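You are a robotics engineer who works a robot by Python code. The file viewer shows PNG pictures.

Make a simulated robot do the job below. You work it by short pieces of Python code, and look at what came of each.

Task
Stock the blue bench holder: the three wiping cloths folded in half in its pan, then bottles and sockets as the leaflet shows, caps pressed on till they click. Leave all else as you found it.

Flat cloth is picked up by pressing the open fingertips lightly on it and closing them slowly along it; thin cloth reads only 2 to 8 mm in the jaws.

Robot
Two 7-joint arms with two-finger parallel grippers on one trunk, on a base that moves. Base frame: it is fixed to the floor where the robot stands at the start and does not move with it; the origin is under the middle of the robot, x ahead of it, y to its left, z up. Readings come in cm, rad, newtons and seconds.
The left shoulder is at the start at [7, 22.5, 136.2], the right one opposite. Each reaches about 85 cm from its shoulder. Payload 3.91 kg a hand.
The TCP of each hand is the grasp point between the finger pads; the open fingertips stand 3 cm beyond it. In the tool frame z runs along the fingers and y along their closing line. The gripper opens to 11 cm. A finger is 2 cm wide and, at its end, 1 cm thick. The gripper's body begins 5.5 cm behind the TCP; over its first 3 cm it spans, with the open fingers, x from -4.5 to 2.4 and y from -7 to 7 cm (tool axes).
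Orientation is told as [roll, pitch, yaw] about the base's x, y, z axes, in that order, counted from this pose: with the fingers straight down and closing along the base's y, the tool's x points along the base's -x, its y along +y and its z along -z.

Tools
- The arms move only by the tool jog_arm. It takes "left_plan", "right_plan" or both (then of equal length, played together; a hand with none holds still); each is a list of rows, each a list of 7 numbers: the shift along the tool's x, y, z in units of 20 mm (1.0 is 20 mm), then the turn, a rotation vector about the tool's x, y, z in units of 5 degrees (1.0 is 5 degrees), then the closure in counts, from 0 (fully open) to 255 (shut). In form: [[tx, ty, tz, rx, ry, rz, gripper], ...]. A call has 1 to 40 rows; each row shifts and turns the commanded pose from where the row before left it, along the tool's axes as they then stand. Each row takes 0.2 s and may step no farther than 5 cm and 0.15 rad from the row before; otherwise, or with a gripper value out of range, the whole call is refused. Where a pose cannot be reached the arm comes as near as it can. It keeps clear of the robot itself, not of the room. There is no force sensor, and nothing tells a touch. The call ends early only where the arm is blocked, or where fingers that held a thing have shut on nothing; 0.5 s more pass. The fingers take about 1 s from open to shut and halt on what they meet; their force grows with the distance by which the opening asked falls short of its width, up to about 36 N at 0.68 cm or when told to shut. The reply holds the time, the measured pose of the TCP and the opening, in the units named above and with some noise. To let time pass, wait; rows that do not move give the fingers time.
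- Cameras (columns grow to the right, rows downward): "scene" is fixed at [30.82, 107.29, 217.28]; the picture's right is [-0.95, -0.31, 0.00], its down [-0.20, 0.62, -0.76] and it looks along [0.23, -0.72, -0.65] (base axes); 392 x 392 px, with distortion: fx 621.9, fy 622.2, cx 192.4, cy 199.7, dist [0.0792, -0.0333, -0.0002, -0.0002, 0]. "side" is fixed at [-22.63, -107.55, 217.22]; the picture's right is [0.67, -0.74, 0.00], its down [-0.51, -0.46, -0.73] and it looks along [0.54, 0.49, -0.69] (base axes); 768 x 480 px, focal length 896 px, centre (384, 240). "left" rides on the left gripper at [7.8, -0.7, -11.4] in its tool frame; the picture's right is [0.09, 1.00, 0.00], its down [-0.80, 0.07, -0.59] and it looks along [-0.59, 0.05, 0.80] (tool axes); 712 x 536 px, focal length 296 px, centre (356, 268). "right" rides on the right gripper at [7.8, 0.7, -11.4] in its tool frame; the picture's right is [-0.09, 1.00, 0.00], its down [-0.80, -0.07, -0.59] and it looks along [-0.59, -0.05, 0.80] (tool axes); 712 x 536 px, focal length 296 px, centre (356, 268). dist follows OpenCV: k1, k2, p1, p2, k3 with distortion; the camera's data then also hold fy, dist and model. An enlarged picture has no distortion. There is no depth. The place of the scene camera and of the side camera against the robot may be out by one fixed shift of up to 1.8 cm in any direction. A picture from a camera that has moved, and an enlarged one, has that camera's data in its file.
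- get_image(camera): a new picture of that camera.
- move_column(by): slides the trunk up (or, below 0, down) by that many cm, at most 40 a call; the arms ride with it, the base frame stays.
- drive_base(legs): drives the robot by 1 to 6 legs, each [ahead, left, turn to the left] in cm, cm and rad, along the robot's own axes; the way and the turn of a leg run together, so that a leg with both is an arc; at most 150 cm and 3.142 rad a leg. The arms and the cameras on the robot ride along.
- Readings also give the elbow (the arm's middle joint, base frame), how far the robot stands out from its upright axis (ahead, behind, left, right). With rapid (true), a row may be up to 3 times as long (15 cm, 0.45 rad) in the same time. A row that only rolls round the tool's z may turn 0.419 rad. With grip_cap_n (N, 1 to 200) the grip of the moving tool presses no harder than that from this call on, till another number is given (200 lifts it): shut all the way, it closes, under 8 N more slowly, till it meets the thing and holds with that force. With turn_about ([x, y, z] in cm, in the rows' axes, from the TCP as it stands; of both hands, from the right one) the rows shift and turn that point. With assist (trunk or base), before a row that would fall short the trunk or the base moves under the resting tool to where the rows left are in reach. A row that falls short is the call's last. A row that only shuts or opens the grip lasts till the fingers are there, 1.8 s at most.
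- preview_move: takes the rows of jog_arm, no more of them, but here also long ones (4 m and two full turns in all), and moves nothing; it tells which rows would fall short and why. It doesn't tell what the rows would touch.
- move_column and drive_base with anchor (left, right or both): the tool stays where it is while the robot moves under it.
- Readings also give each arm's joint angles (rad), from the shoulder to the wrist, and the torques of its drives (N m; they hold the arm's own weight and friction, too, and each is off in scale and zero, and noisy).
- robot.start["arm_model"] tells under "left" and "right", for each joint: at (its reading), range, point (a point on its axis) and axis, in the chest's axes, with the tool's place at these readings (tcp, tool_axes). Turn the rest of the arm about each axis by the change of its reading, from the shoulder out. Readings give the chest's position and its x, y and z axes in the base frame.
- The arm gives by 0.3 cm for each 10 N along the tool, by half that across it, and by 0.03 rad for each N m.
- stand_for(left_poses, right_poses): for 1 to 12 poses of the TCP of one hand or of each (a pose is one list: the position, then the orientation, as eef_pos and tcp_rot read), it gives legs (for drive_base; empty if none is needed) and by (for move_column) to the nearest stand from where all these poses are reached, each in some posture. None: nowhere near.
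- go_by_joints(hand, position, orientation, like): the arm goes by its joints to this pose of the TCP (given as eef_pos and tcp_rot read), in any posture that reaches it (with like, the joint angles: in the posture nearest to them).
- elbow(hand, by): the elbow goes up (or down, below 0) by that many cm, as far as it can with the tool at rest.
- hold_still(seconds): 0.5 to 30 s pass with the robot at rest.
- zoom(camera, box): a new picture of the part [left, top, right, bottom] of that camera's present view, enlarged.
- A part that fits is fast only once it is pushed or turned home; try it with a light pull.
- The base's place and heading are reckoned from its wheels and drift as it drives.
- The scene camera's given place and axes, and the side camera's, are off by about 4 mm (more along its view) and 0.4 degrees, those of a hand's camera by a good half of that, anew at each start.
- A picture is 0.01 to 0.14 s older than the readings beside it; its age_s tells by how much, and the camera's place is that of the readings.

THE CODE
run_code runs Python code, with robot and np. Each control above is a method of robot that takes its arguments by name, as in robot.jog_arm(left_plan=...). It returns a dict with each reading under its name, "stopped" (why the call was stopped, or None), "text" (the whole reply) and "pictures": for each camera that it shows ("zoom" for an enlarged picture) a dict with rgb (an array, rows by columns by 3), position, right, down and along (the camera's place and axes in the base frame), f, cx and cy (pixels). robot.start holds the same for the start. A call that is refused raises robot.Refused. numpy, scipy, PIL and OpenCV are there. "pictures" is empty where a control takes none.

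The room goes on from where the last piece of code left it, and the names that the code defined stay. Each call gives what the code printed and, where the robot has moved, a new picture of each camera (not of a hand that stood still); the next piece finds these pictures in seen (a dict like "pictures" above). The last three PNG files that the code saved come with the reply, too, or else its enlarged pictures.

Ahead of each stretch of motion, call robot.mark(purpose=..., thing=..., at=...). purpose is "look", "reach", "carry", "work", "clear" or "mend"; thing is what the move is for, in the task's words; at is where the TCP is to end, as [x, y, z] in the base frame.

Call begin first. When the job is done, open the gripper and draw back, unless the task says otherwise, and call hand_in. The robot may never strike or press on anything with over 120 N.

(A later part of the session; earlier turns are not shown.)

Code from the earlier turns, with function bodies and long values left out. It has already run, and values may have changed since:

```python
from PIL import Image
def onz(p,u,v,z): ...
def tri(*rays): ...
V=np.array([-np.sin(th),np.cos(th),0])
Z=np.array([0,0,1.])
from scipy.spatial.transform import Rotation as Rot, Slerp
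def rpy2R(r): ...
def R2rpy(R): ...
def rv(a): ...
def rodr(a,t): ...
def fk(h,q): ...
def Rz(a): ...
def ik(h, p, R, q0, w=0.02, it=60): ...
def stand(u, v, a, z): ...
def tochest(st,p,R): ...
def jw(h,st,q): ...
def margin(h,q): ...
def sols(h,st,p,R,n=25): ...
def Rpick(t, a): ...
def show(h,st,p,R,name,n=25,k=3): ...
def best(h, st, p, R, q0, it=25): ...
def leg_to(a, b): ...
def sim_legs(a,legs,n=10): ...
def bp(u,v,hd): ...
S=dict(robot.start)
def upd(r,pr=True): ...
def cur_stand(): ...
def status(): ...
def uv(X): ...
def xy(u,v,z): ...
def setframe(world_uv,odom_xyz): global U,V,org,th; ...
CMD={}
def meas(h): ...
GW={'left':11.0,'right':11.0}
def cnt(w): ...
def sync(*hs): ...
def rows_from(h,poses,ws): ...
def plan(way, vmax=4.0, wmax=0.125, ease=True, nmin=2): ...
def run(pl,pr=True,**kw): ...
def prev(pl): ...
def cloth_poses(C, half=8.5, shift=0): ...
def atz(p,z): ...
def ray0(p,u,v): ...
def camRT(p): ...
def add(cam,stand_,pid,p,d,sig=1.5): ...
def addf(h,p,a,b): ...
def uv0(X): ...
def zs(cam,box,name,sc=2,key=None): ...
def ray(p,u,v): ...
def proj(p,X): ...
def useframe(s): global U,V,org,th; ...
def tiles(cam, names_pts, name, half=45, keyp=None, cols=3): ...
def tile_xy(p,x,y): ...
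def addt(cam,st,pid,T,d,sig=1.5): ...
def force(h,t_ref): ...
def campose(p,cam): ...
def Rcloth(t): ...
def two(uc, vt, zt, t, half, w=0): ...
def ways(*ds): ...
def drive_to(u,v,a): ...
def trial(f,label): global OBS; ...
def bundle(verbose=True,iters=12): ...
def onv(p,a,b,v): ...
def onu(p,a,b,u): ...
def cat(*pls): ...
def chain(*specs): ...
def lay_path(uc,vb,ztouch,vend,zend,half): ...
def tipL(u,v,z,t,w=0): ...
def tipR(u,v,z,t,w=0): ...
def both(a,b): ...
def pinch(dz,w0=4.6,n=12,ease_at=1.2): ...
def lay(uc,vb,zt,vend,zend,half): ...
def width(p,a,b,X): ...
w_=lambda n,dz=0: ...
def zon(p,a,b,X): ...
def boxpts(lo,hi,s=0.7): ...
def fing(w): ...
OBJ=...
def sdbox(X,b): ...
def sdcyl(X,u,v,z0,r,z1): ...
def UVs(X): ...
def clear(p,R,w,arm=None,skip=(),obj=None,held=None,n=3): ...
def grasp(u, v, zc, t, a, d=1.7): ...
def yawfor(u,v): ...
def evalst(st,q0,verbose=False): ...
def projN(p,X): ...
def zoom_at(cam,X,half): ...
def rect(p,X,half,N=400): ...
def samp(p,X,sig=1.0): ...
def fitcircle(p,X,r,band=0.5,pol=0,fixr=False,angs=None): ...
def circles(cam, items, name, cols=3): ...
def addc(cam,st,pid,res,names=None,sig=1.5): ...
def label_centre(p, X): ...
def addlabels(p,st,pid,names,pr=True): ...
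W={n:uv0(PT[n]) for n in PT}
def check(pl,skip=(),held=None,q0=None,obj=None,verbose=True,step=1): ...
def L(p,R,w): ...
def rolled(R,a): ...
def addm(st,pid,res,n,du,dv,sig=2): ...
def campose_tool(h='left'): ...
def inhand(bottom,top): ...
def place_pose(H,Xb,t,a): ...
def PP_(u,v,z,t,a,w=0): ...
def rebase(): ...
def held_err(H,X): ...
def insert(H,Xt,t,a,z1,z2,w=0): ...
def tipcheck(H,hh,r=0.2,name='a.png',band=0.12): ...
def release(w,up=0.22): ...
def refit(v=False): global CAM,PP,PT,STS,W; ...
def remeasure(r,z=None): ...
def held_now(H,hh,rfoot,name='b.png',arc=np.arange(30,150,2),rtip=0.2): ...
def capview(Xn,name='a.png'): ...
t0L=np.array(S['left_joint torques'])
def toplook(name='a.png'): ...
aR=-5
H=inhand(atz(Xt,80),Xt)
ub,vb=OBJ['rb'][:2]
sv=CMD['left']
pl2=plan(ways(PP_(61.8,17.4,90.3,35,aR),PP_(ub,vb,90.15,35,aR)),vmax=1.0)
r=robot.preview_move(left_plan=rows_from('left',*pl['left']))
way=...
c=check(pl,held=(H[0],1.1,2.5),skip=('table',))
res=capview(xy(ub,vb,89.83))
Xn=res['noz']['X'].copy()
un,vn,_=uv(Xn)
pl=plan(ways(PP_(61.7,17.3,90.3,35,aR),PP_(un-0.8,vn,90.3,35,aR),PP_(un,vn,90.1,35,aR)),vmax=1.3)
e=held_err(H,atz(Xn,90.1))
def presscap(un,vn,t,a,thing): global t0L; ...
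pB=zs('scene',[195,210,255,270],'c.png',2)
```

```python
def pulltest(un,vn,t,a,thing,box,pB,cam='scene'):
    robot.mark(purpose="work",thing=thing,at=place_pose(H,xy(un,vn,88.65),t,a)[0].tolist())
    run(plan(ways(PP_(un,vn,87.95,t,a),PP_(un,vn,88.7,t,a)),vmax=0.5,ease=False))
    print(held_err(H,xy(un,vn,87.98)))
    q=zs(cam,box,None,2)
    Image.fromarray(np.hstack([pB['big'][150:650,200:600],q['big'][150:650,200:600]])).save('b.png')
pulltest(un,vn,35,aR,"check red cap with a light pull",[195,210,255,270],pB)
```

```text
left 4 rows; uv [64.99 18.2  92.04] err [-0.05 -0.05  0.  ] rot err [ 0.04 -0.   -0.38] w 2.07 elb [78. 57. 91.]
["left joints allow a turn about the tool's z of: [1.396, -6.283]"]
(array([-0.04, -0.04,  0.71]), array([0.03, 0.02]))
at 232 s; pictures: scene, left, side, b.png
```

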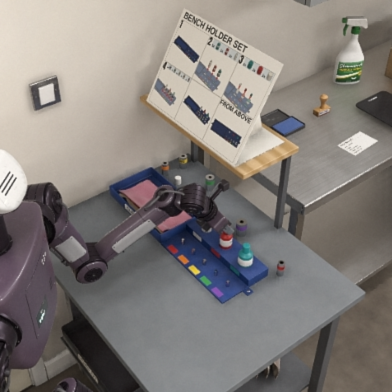

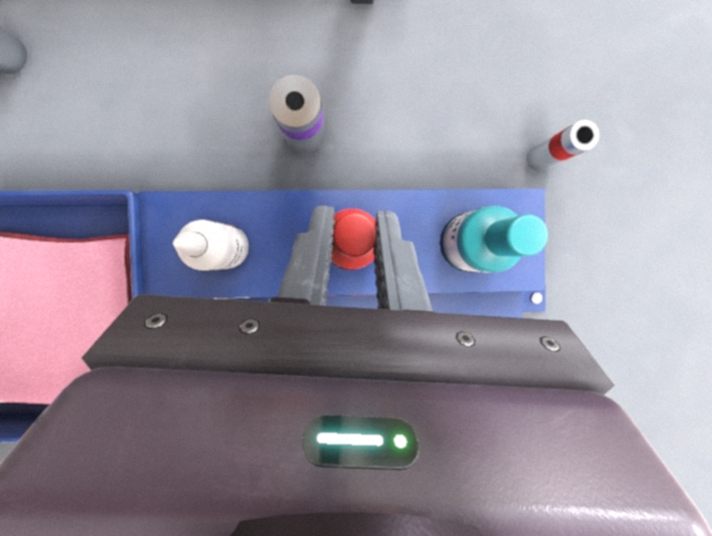

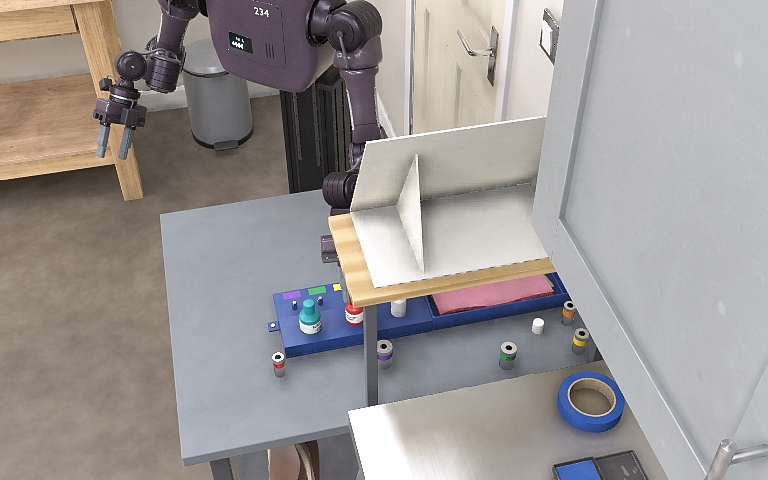

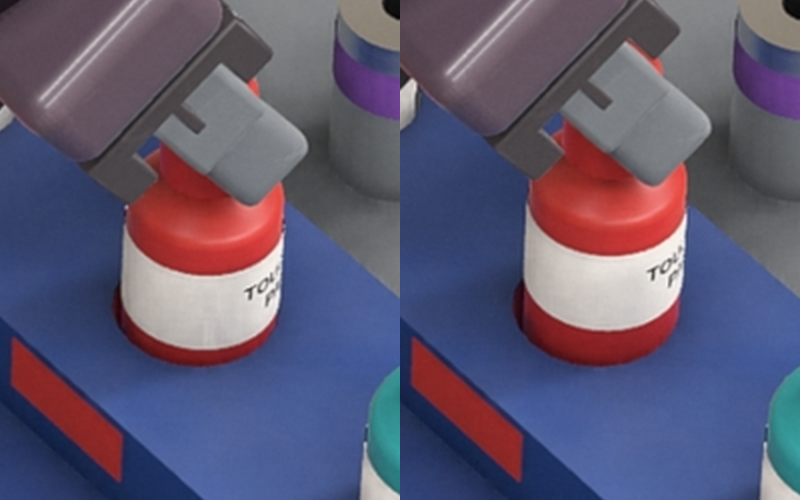

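```python
OBJ['rb']=[un,vn,80.6,1.8,87.9,90.55,1.1]
def scan(u,v,zc,ts,As,skip,w=3.5,d=2.0):
    st=cur_stand(); q0=np.array(S['left_joint angles'])
    for t in ts:
        for a in As:
            pg,Rg=grasp(u,v,zc,t,a,d=d); q=q0.copy()
            for s in np.linspace(0,1,10)[1:]:
                pp=CMD['left'][0]*(1-s)+pg*s; RR=Slerp([0,1],Rot.from_matrix([CMD['left'][1],Rg]))(s).as_matrix()
                q,m=best('left',st,pp,RR,q,it=2)
            print(t,a,'m %.2f'%m,q,clear(pg,Rg,w,jw('left',st,q),skip=skip,n=3))
scan(100.82,8.41,81.72,(35,),(-5,5,15,25),('wc','table'))
```

```text
35 -5 m 0.21 [ 0.12  0.69  1.15  1.02 -0.89 -0.95 -2.79] [(1.58, 'fing', 'pan'), (1.95, 'fing', 'os'), (2.59, 'body', 'pan')]
35 5 m 0.32 [ 0.09  0.64  1.09  1.13 -0.74 -1.   -2.68] [(1.58, 'fing', 'pan'), (2.06, 'fing', 'os'), (2.59, 'body', 'pan')]
35 15 m 0.46 [ 0.05  0.62  1.    1.19 -0.6  -1.04 -2.54] [(1.17, 'fing', 'pan'), (2.15, 'fing', 'os'), (2.59, 'body', 'pan')]
35 25 m 0.62 [ 0.02  0.64  0.89  1.21 -0.47 -1.09 -2.38] [(0.87, 'fing', 'pan'), (2.28, 'fing', 'os'), (2.59, 'body', 'pan')]
at 232 s; pictures: none, as the robot has not moved
```

```python
aW=8
pg,Rg=grasp(100.82,8.41,81.72,35,aW,d=2.0); pre=pg-3.0*Rg[:,2]+1.4*Z
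pA0,RA0=place_pose(H,xy(un,vn,88.1),35,aR)
sv=(CMD['left'],GW['left']); CMD['left']=(pA0,RA0); GW['left']=3.5
way=ways(L(pA0+1.0*Z+1.3*V,RA0,3.5),L(xy(66.3,23.0,93.8),RA0,3.5),L(xy(74,24.2,93.6),Rpick(35,-2),3.5),L(xy(85,20.5,91.5),Rpick(35,3),3.5),L(xy(96,14.5,89.0),Rg,3.5),L(pre,Rg,3.5))
pl=plan(way,vmax=3.8); c=check(pl); CMD['left'],GW['left']=sv
assert c>0.6
robot.mark(purpose="work",thing="red bottle back down in its hole",at=place_pose(H,xy(un,vn,87.95),35,aR)[0].tolist())
run(plan(ways(PP_(un,vn+0.03,88.3,35,aR),PP_(un,vn+0.02,87.85,35,aR)),vmax=0.45,ease=False))
print(held_err(H,atz(Xn,87.98)))
robot.mark(purpose="clear",thing="red cap",at=(pA0+1.0*Z+1.3*V).tolist())
release(3.5,up=0.2)
robot.mark(purpose="reach",thing="white cap",at=pre.tolist())
pl=plan(way,vmax=3.8); run(pl)
res=circles('left',{'top':(xy(100.82,8.41,82.4),1.09,dict(band=0.2,fixr=True))},'a.png')
```

```text
rows 14 min margin 0.27 q end [ 0.15  0.55  1.18  1.31 -0.76 -1.19 -2.7 ] closest [(0.66, 0, 'fing', 'rb'), (1.55, 11, 'fing', 'pan'), (2.34, 13, 'fing', 'wc'), (2.62, 13, 'fing', 'os'), (2.78, 0, 'cam', 'shelf')]
left 2 rows; uv [64.98 18.28 91.4 ] err [-0.06  0.01  0.21] rot err [-0.1   0.1  -0.27] w 2.07 elb [78. 58. 91.]
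["left joints allow a turn about the tool's z of: [1.396, -6.283]"]
(array([-0.03,  0.02,  0.08]), array([0.05, 0.19]))
["left joints allow a turn about the tool's z of: [1.396, -6.283]"]
left 14 rows; uv [100.42  11.12  87.2 ] err [ 0.   -0.13 -0.02] rot err [ 0.29 -0.03  0.01] w 3.47 elb [88. 54. 96.]
["left joints allow a turn about the tool's z of: [1.571, -6.283]"]
top uv [100.887, 8.354, 82.4] d [0.067, -0.056] r 1.090 inl 0.96
at 236 s; pictures: scene, left, side, a.png
```

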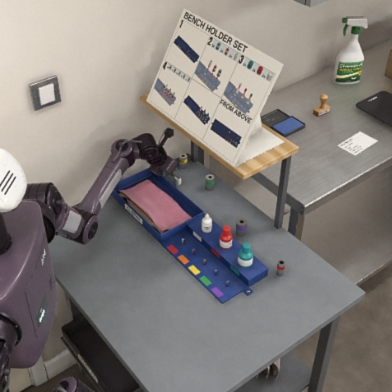

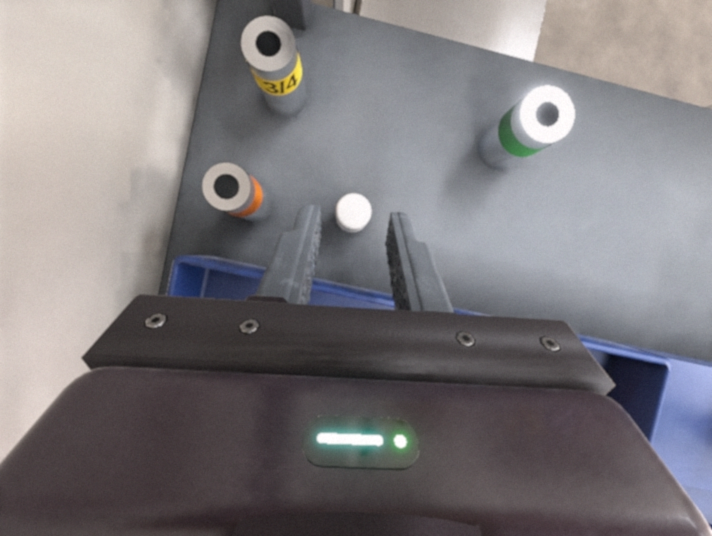

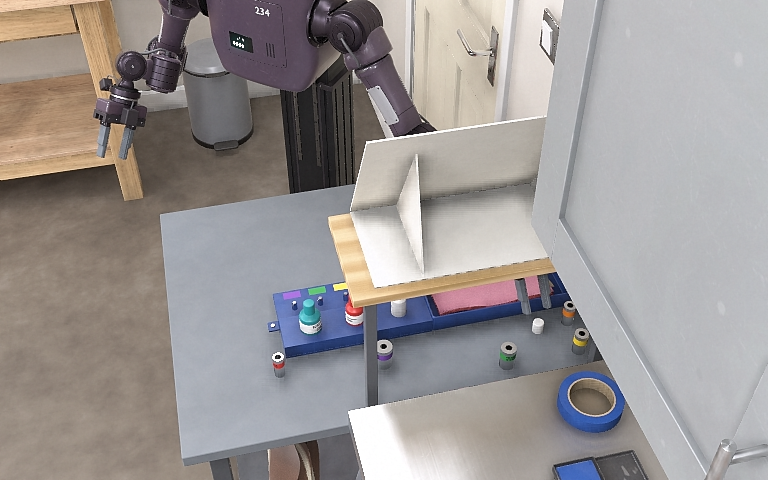

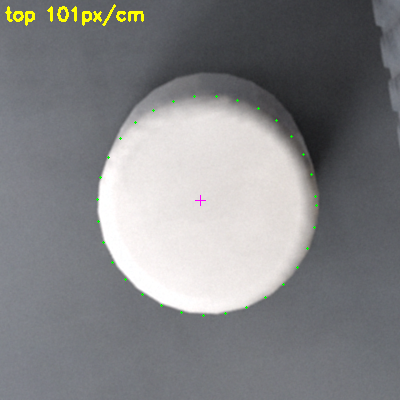

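```python
Xt=res['top']['X']; uc,vc,_=uv(Xt)
rs_=circles('left',{k:(xy(*OBJ[k][:2],85.03),0.655,dict(band=0.25,pol=1)) for k in ('os','ys','gs')},'b.png')
for k in rs_: OBJ[k][:2]=list(uv(rs_[k]['X'])[:2])
rebase()
pg,Rg=grasp(uc,vc,81.72,35,aW,d=2.0)
robot.mark(purpose="reach",thing="white cap",at=pg.tolist())
pl=plan(ways(L(pg-1.0*Rg[:,2]+0.6*Z,Rg,3.5),L(pg,Rg,3.5)),vmax=1.5)
assert check(pl,skip=('table',('fing','wc')))>0.8
run(pl)
run({'left':([CMD['left']],[0])},grip_cap_n=200)
res=circles('left',{'top':(Xt,1.09,dict(band=0.15,fixr=True))},'a.png')
Xt=res['top']['X']; H=inhand(atz(Xt,80),Xt); print(H)
```

```text
os uv [107.566, 8.978, 85.03] d [0.116, -0.092] r 0.659 inl 1.00
ys uv [106.926, 1.457, 85.03] d [0.094, -0.096] r 0.657 inl 1.00
gs uv [91.834, 1.462, 85.03] d [0.087, -0.096] r 0.657 inl 1.00
rows 5 min margin 0.37 q end [ 0.07  0.63  1.05  1.15 -0.7  -1.   -2.63] closest [(1.49, 4, 'fing', 'pan'), (2.11, 4, 'fing', 'os'), (2.59, 4, 'body', 'pan'), (3.02, 4, 'box', 'pan'), (5.75, 0, 'j6', 'shelf')]
left 5 rows; uv [100.69   9.44  83.38] err [-0.04 -0.05  0.02] rot err [-0.14 -0.3  -0.38] w 3.47 elb [90. 54. 97.]
["left joints allow a turn about the tool's z of: [1.745, -6.283]"]
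left 1 rows; uv [100.7    9.49  83.33] err [-0.02 -0.   -0.03] rot err [-0.23  0.21 -0.51] w 2.02 elb [90. 54. 97.]
["left joints allow a turn about the tool's z of: [1.745, -6.283]"]
top uv [100.923, 8.364, 82.4] d [0.035, 0.009] r 1.090 inl 0.89
(array([-0.96, -0.03,  3.38]), array([ 0.58,  0.  , -0.82]))
at 238 s; pictures: scene, left, side, b.png, a.png
```

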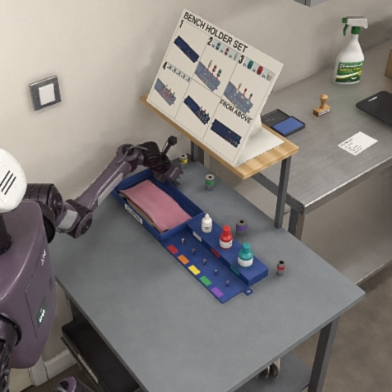

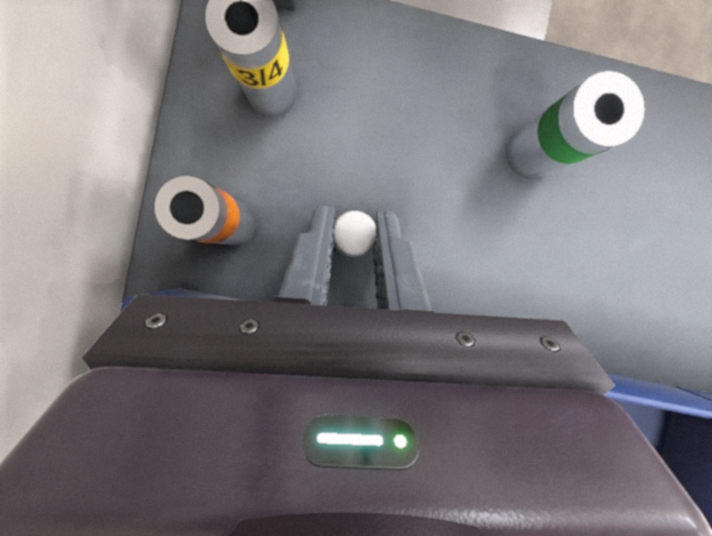

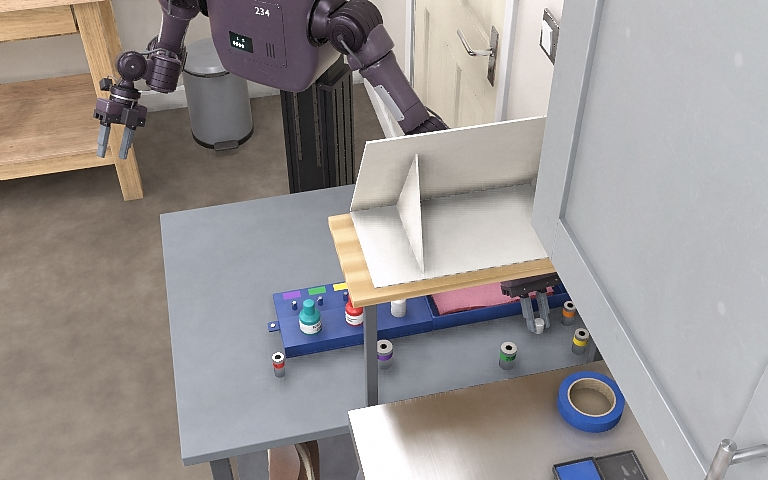

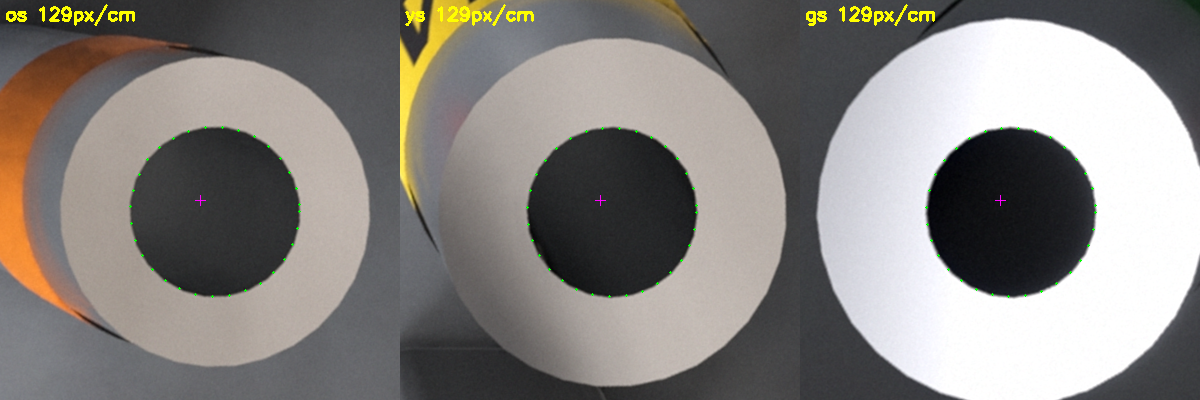

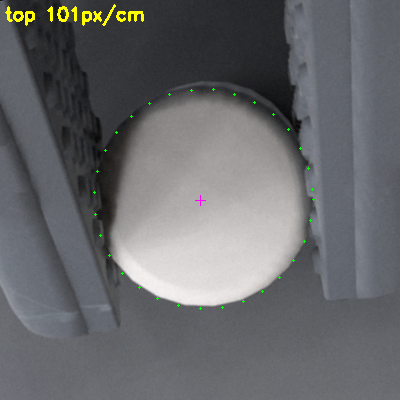

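```python
OBJ.pop('wc',None); rebase()
ub,vb=OBJ['wb'][:2]; aP=0
way=ways(PP_(100.7,8.6,82.3,35,aW),PP_(98.8,10.6,85.6,35,aW),PP_(91,15.5,87.3,35,5),PP_(82.5,18.2,89.2,35,2),PP_(ub+4.1,17.7,90.1,35,aP))
pl=plan(way,vmax=3.4); c=check(pl,held=(H[0],1.1,2.5),skip=('table',))
assert c>1.0
robot.mark(purpose="carry",thing="white cap to white bottle",at=place_pose(H,xy(ub,vb,90.15),35,aP)[0].tolist())
run(pl)
res=capview(xy(ub,vb,89.83))
```

```text
rows 11 min margin 0.27 q end [ 0.32  0.11  0.98  1.91 -1.11 -1.6  -2.35] closest [(1.77, 10, 'cam', 'shelf'), (2.31, 2, 'held', 'pan'), (2.36, 10, 'held', 'wb'), (2.38, 0, 'fing', 'pan'), (2.4, 10, 'fing', 'wb')]
left 11 rows; uv [77.98 18.76 93.47] err [-0.1  -0.11  0.06] rot err [ 0.03 -0.26  0.41] w 2.02 elb [74. 57. 92.]
["left joints allow a turn about the tool's z of: [0.873, -6.283]"]
noz uv [73.968, 17.252, 89.83] d [-0.043, 0.154] r 0.200 inl 0.77
top uv [78.06, 17.628, 92.533] d [0.011, 0.031] r 1.090 inl 0.94
at 241 s; pictures: scene, left, side, a.png
```

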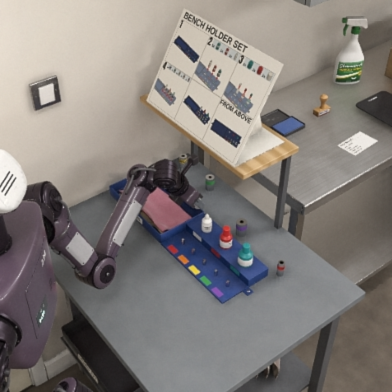

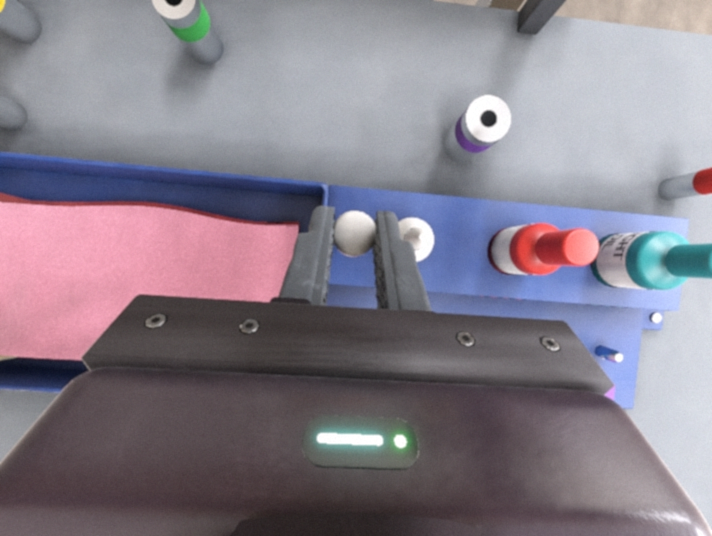

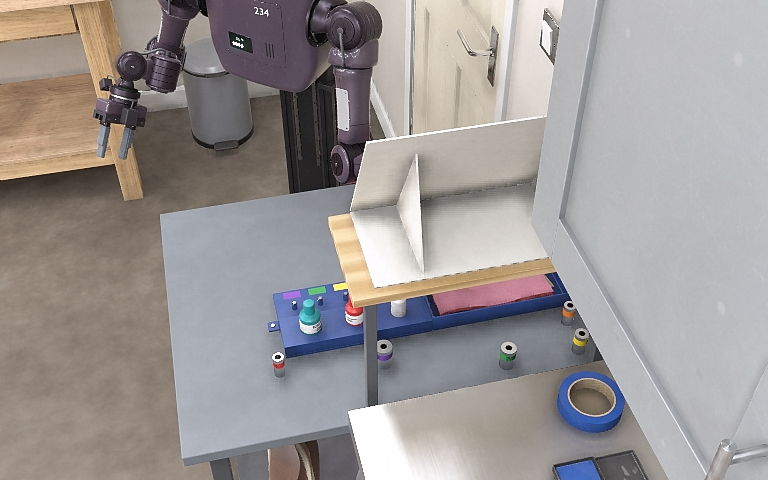

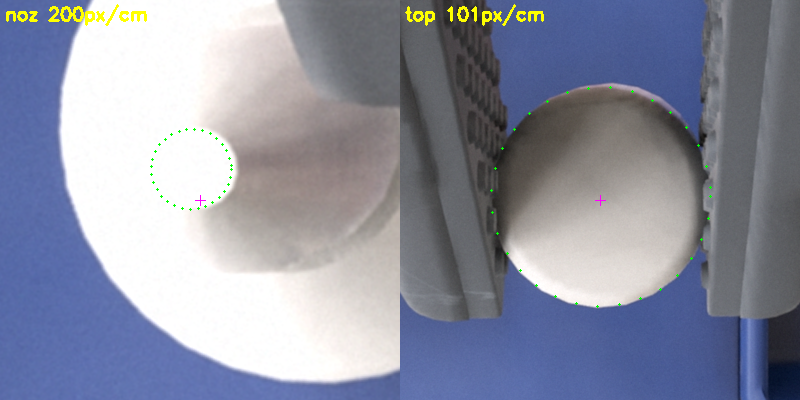

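```python
un,vn=73.985,17.245; Xn=xy(un,vn,89.83); XnW=Xn.copy()
OBJ['wb'][:2]=[un,vn]
rebase()
pl=plan(ways(PP_(un+3.2,17.55,90.3,35,aP),PP_(un+0.8,vn,90.3,35,aP),PP_(un,vn,90.1,35,aP)),vmax=1.3)
assert check(pl,held=(H[0],1.1,2.5))>0.25
run(pl); e=held_err(H,atz(Xn,90.1)); print(e)
assert np.abs(e[0][:2]).max()<0.15
presscap(un,vn,35,aP,"press white cap on white bottle")
pB=zs('scene',[178,195,238,255],'c.png',2); pA=zs('side',[360,265,440,345],'b.png',1)
```

```text
rows 6 min margin 0.36 q end [ 0.27  0.16  0.81  1.89 -1.02 -1.58 -2.25] closest [(0.37, 4, 'held', 'wb'), (0.53, 5, 'fing', 'wb'), (1.31, 3, 'cam', 'shelf'), (2.57, 3, 'cam', 'leaflet')]
left 6 rows; uv [73.88 18.41 93.5 ] err [-0.08  0.    0.09] rot err [ 0.06  0.11 -0.1 ] w 2.02 elb [75. 57. 92.]
["left joints allow a turn about the tool's z of: [1.047, -6.283]"]
(array([-0.05,  0.01,  0.08]), array([0.1 , 0.06]))
left 8 rows; uv [73.87 18.49 91.3 ] err [-0.09  0.25  1.14] rot err [-0.69  0.64 -0.08] w 2.02 elb [80. 58. 91.]
["left joints allow a turn about the tool's z of: [2.094, -6.283]"]
(array([-0.07,  0.03,  0.02]), array([0.11, 0.94])) [-5.51  8.78 29.51]
top uv [73.939, 17.342, 90.397] d [0.016, 0.025] r 1.090 inl 0.97
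[-0.02 -0.02 -0.02]
at 244 s; pictures: scene, left, side, a.png, c.png, b.png
```

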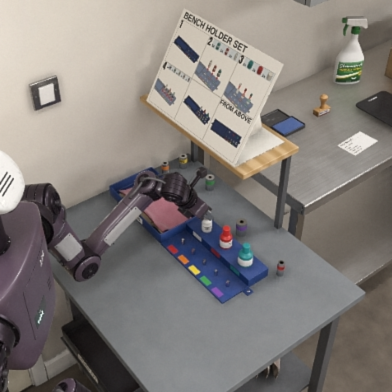

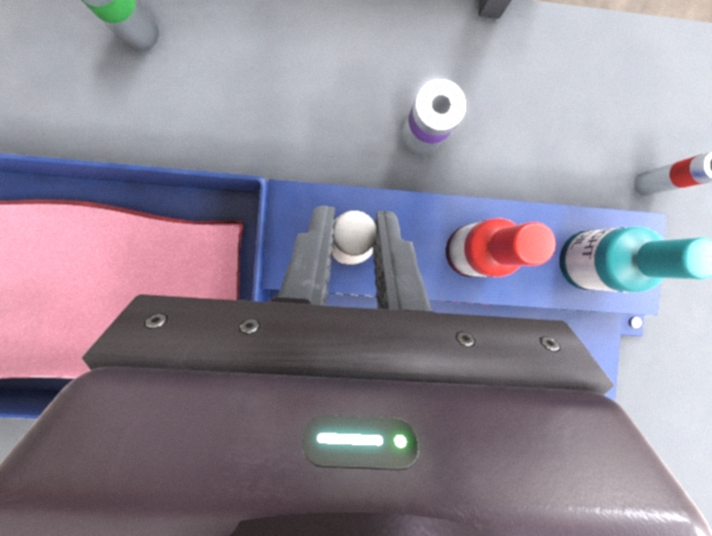

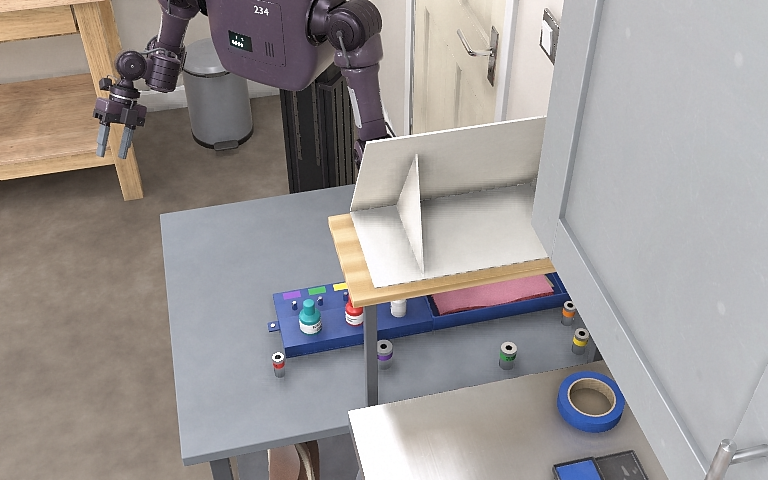

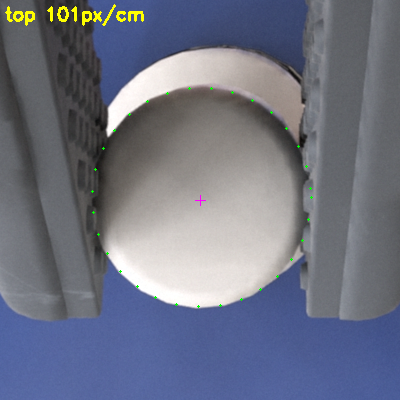

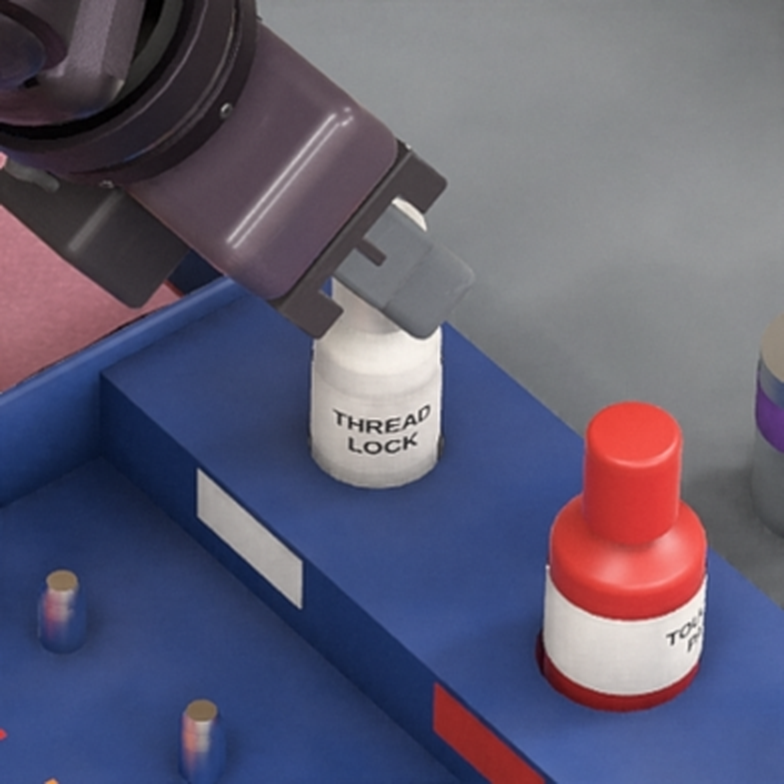

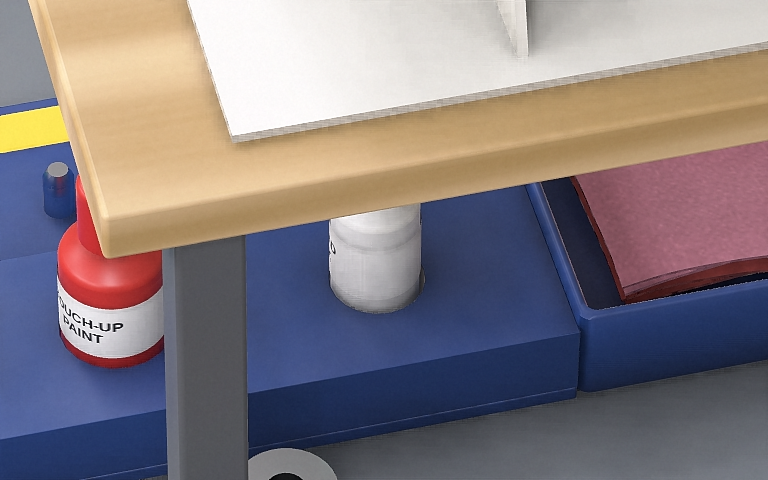

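```python
pulltest(un,vn,35,aP,"check white cap with a light pull",[178,195,238,255],pB)
```

```text
left 4 rows; uv [73.86 18.38 91.98] err [-0.09 -0.03 -0.03] rot err [ 0.06  0.11 -0.1 ] w 2.02 elb [77. 58. 91.]
["left joints allow a turn about the tool's z of: [1.222, -6.283]"]
(array([-0.06, -0.04,  0.67]), array([0.08, 0.07]))
at 246 s; pictures: scene, left, side, b.png
```

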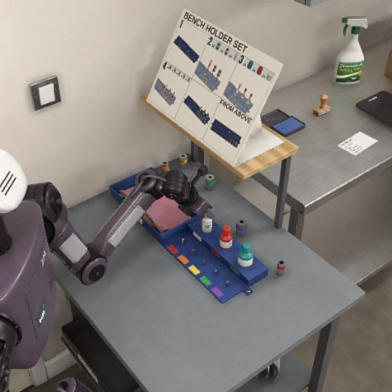

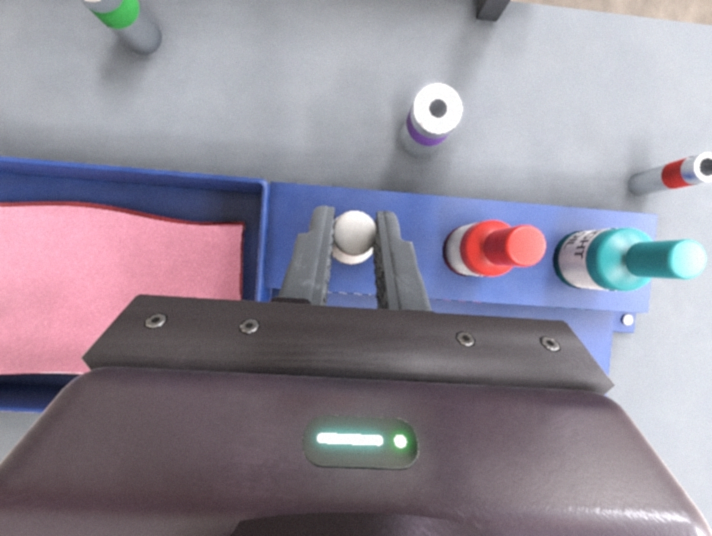

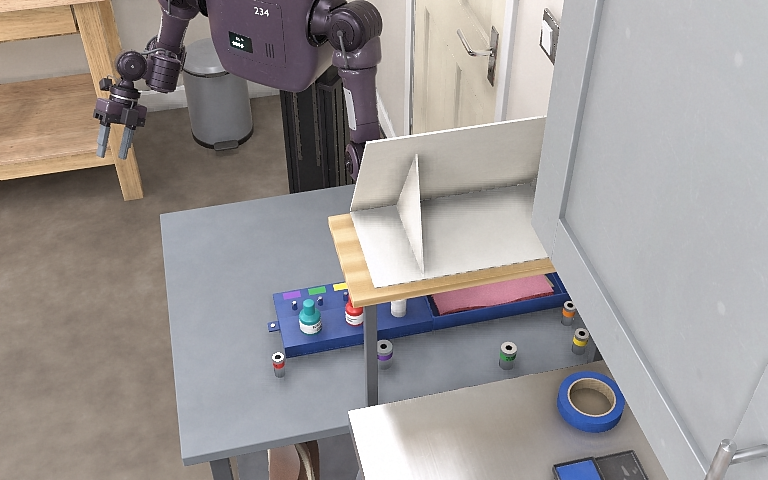

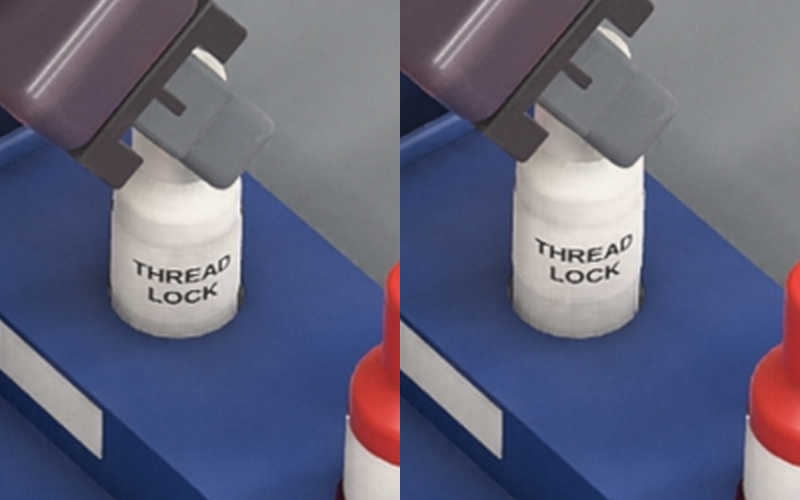

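```python
zs('scene',[145,60,205,120],'a.png',2); zs('scene',[180,85,250,155],'b.png',2); zs('scene',[150,225,250,315],'c.png',2);
```

```text
at 246 s; pictures: a.png, b.png, c.png
```

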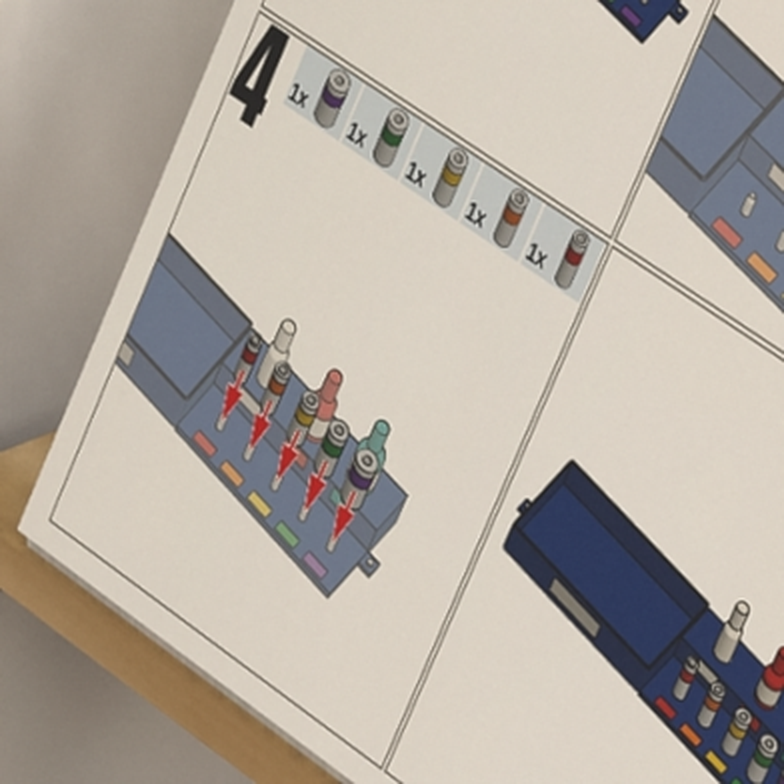

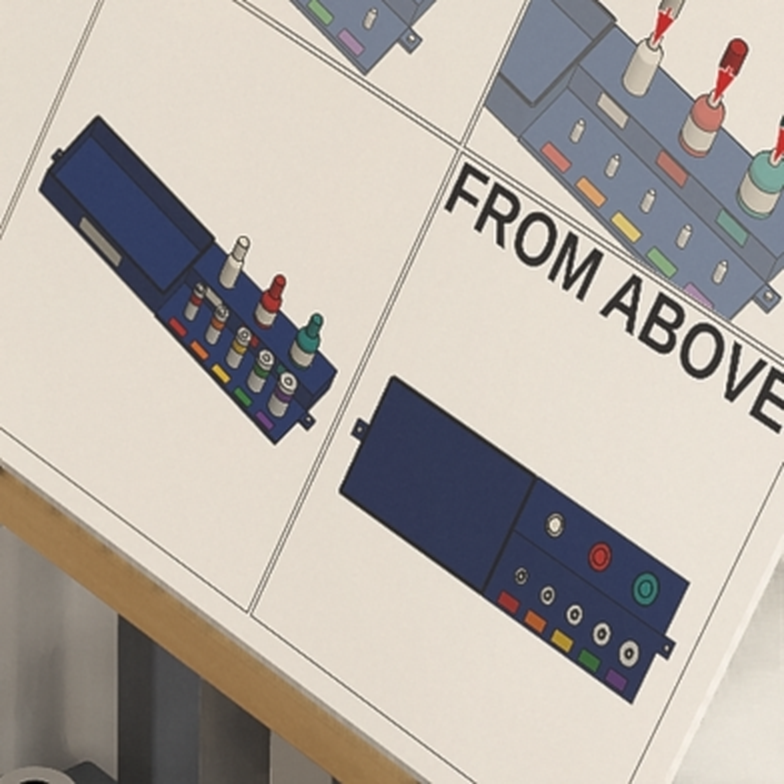

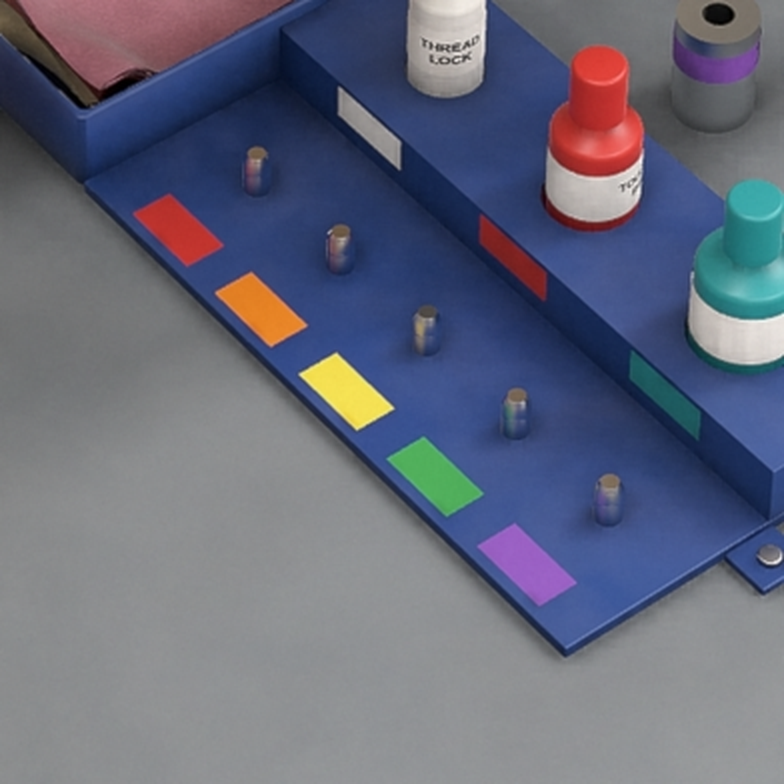

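```python
OBJ['wb']=[un,vn,80.6,1.5,87.9,90.55,1.1]
OBJ['ps'][3]=1.7; OBJ['rs'][:2]=[48.27,9.99]; OBJ['rs'][3]=1.05
rs_=circles('left',{k:(xy(*OBJ[k][:2],85.03),0.655,dict(band=0.25,pol=1)) for k in ('ps',)},'b.png')
scan(68.46,7.68,84.0,(24,28,32),(-14,-8,0),('ps','table'),w=4.8,d=1.8)
```

```text
ps uv [68.519, 7.654, 85.03] d [0.058, -0.023] r 0.651 inl 1.00
24 -14 m 0.55 [ 0.5   0.48  0.49  1.17 -0.92 -1.32 -2.36] [(1.61, 'body', 'rb'), (1.63, 'box', 'wb'), (2.3, 'box', 'rb')]
24 -8 m 0.60 [ 0.49  0.49  0.44  1.18 -0.86 -1.34 -2.27] [(1.56, 'box', 'rb'), (1.82, 'box', 'wb'), (2.08, 'body', 'rb')]
24 0 m 0.64 [ 0.48  0.5   0.39  1.2  -0.79 -1.37 -2.15] [(0.88, 'box', 'rb'), (2.52, 'box', 'wb'), (2.6, 'body', 'rb')]
28 -14 m 0.58 [ 0.43  0.5   0.46  1.24 -0.89 -1.23 -2.33] [(0.96, 'body', 'rb'), (0.99, 'box', 'wb'), (2.26, 'box', 'rb')]
28 -8 m 0.64 [ 0.42  0.51  0.41  1.26 -0.83 -1.26 -2.24] [(1.33, 'box', 'wb'), (1.38, 'box', 'rb'), (1.43, 'body', 'rb')]
28 0 m 0.71 [ 0.41  0.53  0.34  1.27 -0.75 -1.3  -2.12] [(0.36, 'box', 'rb'), (1.95, 'body', 'rb'), (2.01, 'body', 'wb')]
32 -14 m 0.63 [ 0.35  0.52  0.43  1.31 -0.84 -1.15 -2.3 ] [(0.32, 'box', 'wb'), (0.33, 'body', 'rb'), (2.22, 'body', 'wb')]
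32 -8 m 0.69 [ 0.34  0.54  0.37  1.32 -0.77 -1.18 -2.21] [(0.8, 'body', 'rb'), (0.92, 'box', 'wb'), (1.36, 'box', 'rb')]
32 0 m 0.77 [ 0.34  0.56  0.29  1.33 -0.69 -1.23 -2.09] [(0.08, 'box', 'rb'), (1.24, 'body', 'rb'), (1.31, 'body', 'wb')]
at 246 s; pictures: b.png
```

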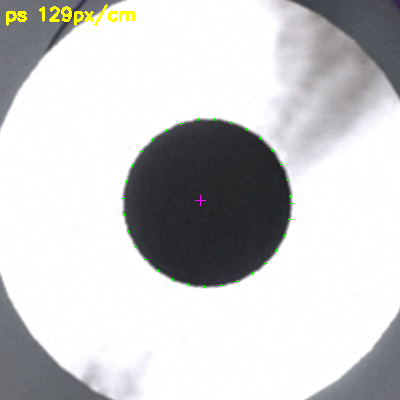

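```python
OBJ['ps'][:2]=[68.49,7.67]
tS,aS=25,-10
pg,Rg=grasp(68.49,7.67,84.0,tS,aS,d=1.8); pre=pg+2.6*Z+0.3*V
pA0,RA0=place_pose(H,xy(un,vn,88.1),35,aP)
sv=(CMD['left'],GW['left']); CMD['left']=(pA0,RA0); GW['left']=3.5
way=ways(L(pA0+0.35*Z-1.5*V,RA0,3.5),L(xy(73.6,13.8,91.3),Rpick(35,-2),3.5),L(xy(71.3,10.5,89.7),Rpick(31,-7),4.3),L(pre,Rg,4.8))
pl=plan(way,vmax=2.0); c=check(pl); print(uv(pre))
CMD['left']=(pre,Rg); GW['left']=4.8
check(plan(ways(L(pg,Rg,4.8)),vmax=1.0),skip=(('fing','ps'),))
CMD['left']=(pg,Rg); GW['left']=3.4
Hs=H; H=(Rg.T@(xy(68.49,7.67,80)-pg),Rg.T@Z)
way2=ways(PP_(68.4,7.5,81.5,tS,aS,3.4),PP_(66,6.8,83.2,27,aS,3.4),PP_(57,7.8,85.3,30,aS,3.4),PP_(50.8,13.5,86.3,30,aS,3.4),PP_(50.3,18.5,85.5,28,aS,3.4),PP_(51.2,23.0,84.0,25,-6,3.4))
check(plan(way2,vmax=1.5),skip=('ps','table'),held=(H[0],1.7,5.0))
H=Hs; CMD['left'],GW['left']=sv
```

```text
rows 9 min margin 0.43 q end [ 0.51  0.46  0.51  1.24 -0.95 -1.4  -2.28] closest [(0.77, 7, 'fing', 'ps'), (0.79, 0, 'fing', 'wb'), (0.97, 7, 'j6', 'shelf'), (2.12, 1, 'cam', 'shelf'), (2.35, 6, 'body', 'rb')]
[68.62  8.72 88.23]
rows 5 min margin 0.51 q end [ 0.48  0.5   0.44  1.19 -0.89 -1.3  -2.27] closest [(1.33, 0, 'j6', 'shelf'), (1.56, 4, 'box', 'wb'), (1.78, 4, 'body', 'rb'), (1.79, 3, 'box', 'rb'), (2.49, 4, 'fing', 'table')]
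rows 24 min margin 0.28 q end [ 0.39  0.14  0.18  1.67 -0.8  -1.72 -1.96] closest [(-1.45, 8, 'j6', 'shelf'), (0.35, 8, 'j5', 'shelf'), (0.63, 23, 'held', 'block'), (0.78, 6, 'j6', 'leaflet'), (0.85, 18, 'fing', 'tb')]
at 246 s; pictures: none, as the robot has not moved
```

```python
def PQ_(u,v,z,t,a,w=0):
    R=Rpick(t,a); return L(xy(u,v,z)-R@H[0],R,w)
CMD['left']=(pg,Rg); GW['left']=3.4
Hs=H; H=(Rg.T@(xy(68.49,7.67,80)-pg),Rg.T@Z)
def wayP(w): return ways(PP_(68.45,7.6,81.2,tS,aS,w),PQ_(67,6.3,83.0,32,aS,w),PQ_(59,6.3,84.8,37,aS,w),PQ_(52,10.5,86.4,35,aS,w),PQ_(50.0,17.0,86.0,30,aS,w),PP_(50.8,22.5,84.9,25,-7,w),PP_(52.6,27.6,83.4,25,-4,w))
check(plan(wayP(3.4),vmax=1.5),skip=('ps','table'),held=(H[0],1.7,5.0))
H=Hs; CMD['left'],GW['left']=sv
for k in ('peg1','peg2','peg3','peg4','peg5'): print(k,uv(W[k]))
```

```text
rows 27 min margin 0.24 q end [ 0.23  0.13  0.13  1.87 -0.65 -1.77 -2.01] closest [(1.15, 17, 'fing', 'tb'), (1.47, 22, 'held', 'block'), (1.58, 4, 'j6', 'shelf'), (1.59, 14, 'held', 'rs'), (1.84, 0, 'box', 'wb')]
peg1 [47.76 61.98 82.23]
peg2 [42.99 59.11 82.4 ]
peg3 [38.33 56.28 82.49]
peg4 [33.77 53.41 82.54]
peg5 [29.2  50.53 82.55]
at 246 s; pictures: none, as the robot has not moved
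```

```python
for k in ('peg1','peg2','peg3','peg4','peg5'): print(k,W[k])
robot.mark(purpose="work",thing="white bottle back down in its hole",at=place_pose(H,xy(un,vn,87.95),35,aP)[0].tolist())
run(plan(ways(PP_(un,vn+0.03,88.3,35,aP),PP_(un,vn+0.02,87.85,35,aP)),vmax=0.45,ease=False))
print(held_err(H,atz(Xn,87.98)))
robot.mark(purpose="clear",thing="white cap",at=(pA0+0.35*Z-1.5*V).tolist())
release(3.5,up=0.2)
pre=pg+3.0*Z+0.5*V
robot.mark(purpose="reach",thing="purple socket",at=pre.tolist())
way=ways(L(pA0+0.4*Z-1.5*V,RA0,3.5),L(xy(73.6,13.8,91.4),Rpick(35,-2),3.5),L(xy(71.0,10.8,90.0),Rpick(32,-7),4.5),L(pre,Rpick(27,aS),4.8))
pl=plan(way,vmax=2.2); assert check(pl)>0.7
run(pl)
res=circles('left',{'ps':(xy(68.49,7.67,85.03),0.655,dict(band=0.25,pol=1))},'a.png')
```

```text
peg1 [75.72 25.32 82.23]
peg2 [70.15 25.46 82.4 ]
peg3 [64.71 25.57 82.49]
peg4 [59.32 25.6  82.54]
peg5 [53.92 25.62 82.55]
left 2 rows; uv [73.93 18.45 91.34] err [-0.03  0.01  0.18] rot err [-0.08  0.31 -0.11] w 2.02 elb [78. 58. 91.]
["left joints allow a turn about the tool's z of: [1.222, -6.283]"]
(array([-0.02,  0.03,  0.04]), array([0.18, 0.23]))
["left joints allow a turn about the tool's z of: [1.222, -6.283]"]
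rows 8 min margin 0.43 q end [ 0.48  0.46  0.51  1.29 -0.94 -1.38 -2.26] closest [(0.79, 0, 'fing', 'wb'), (1.01, 7, 'j6', 'shelf'), (1.02, 7, 'fing', 'ps'), (2.07, 1, 'cam', 'shelf'), (2.49, 6, 'body', 'rb')]
left 8 rows; uv [68.57  8.84 88.58] err [-0.05 -0.08 -0.05] rot err [-0.06 -0.08 -0.15] w 4.62 elb [79. 49. 97.]
["left joints allow a turn about the tool's z of: [1.571, -6.283]"]
ps uv [68.467, 7.616, 85.03] d [-0.023, -0.054] r 0.656 inl 0.92
at 249 s; pictures: scene, left, side, a.png
```

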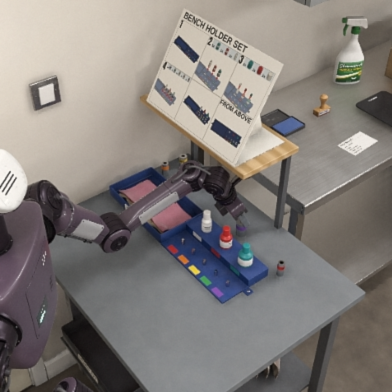

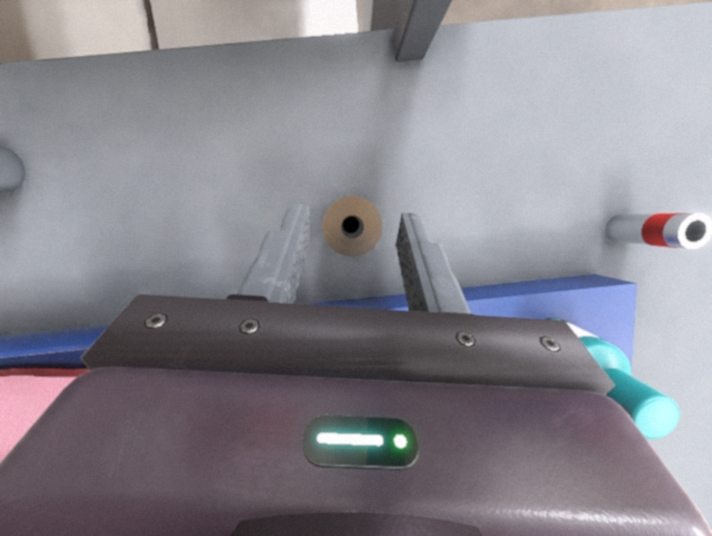

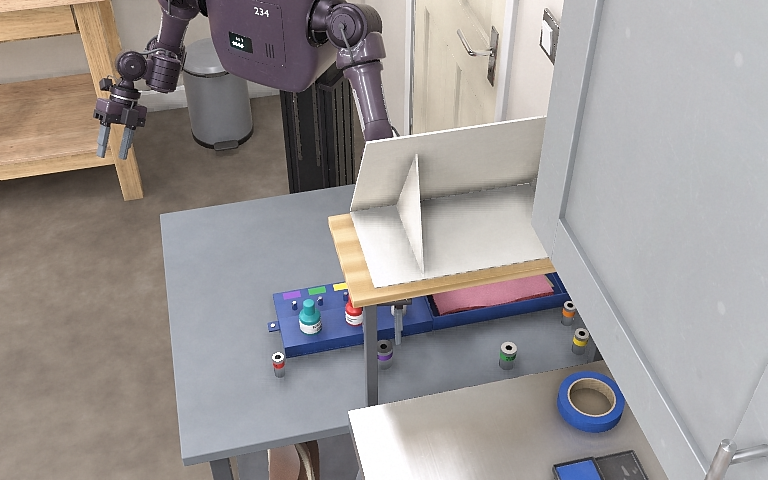

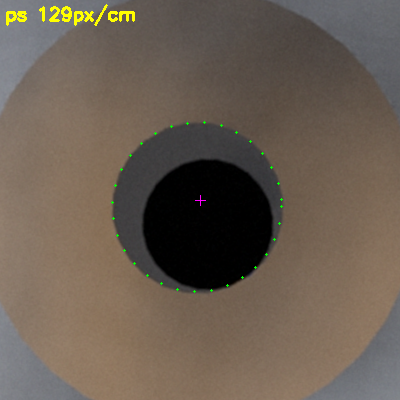

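```python
def gripsock(k,Xt,t,a,w,name,zc=83.95,d=1.8,N=28,minc=0.8):
    global H,res,pg,Rg
    uc,vc,_=uv(Xt); rebase(); pg,Rg=grasp(uc,vc,zc,t,a,d=d)
    robot.mark(purpose="reach",thing=name,at=pg.tolist())
    mid=pg+0.55*(CMD['left'][0]-pg); mid=mid-((mid-pg)@Rg[:,1])*Rg[:,1]
    pl=plan(ways(L(mid,Rg,w),L(pg,Rg,w)),vmax=1.4)
    assert check(pl,skip=('table',('fing',k)))>minc
    run(pl)
    run({'left':([CMD['left']],[0])},grip_cap_n=N)
    res=circles('left',{k:(Xt,0.655,dict(band=0.25,pol=1))},'a.png')
    X=res[k]['X']; H=inhand(atz(X,80),X); print(H)
gripsock('ps',res['ps']['X'],tS,aS,4.8,"purple socket")
```

```text
rows 5 min margin 0.51 q end [ 0.48  0.51  0.44  1.19 -0.9  -1.3  -2.26] closest [(1.32, 0, 'j6', 'shelf'), (1.59, 4, 'box', 'wb'), (1.79, 4, 'box', 'rb'), (1.81, 4, 'body', 'rb'), (3.29, 4, 'body', 'wb')]
left 5 rows; uv [68.55  8.44 85.56] err [-0.05  0.08 -0.02] rot err [ 0.2   0.1  -0.13] w 4.62 elb [79. 49. 97.]
["left joints allow a turn about the tool's z of: [1.571, -6.283]"]
left 1 rows; uv [68.59  8.38 85.56] err [-0.01  0.02 -0.02] rot err [ 0.3   0.22 -0.09] w 3.36 elb [79. 48. 97.]
["left joints allow a turn about the tool's z of: [1.571, -6.283]"]
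ps uv [68.484, 7.624, 85.03] d [0.016, 0.008] r 0.640 inl 0.74
(array([-1.63, -0.05,  5.35]), array([ 0.42,  0.01, -0.91]))
at 252 s; pictures: scene, left, side, a.png
```

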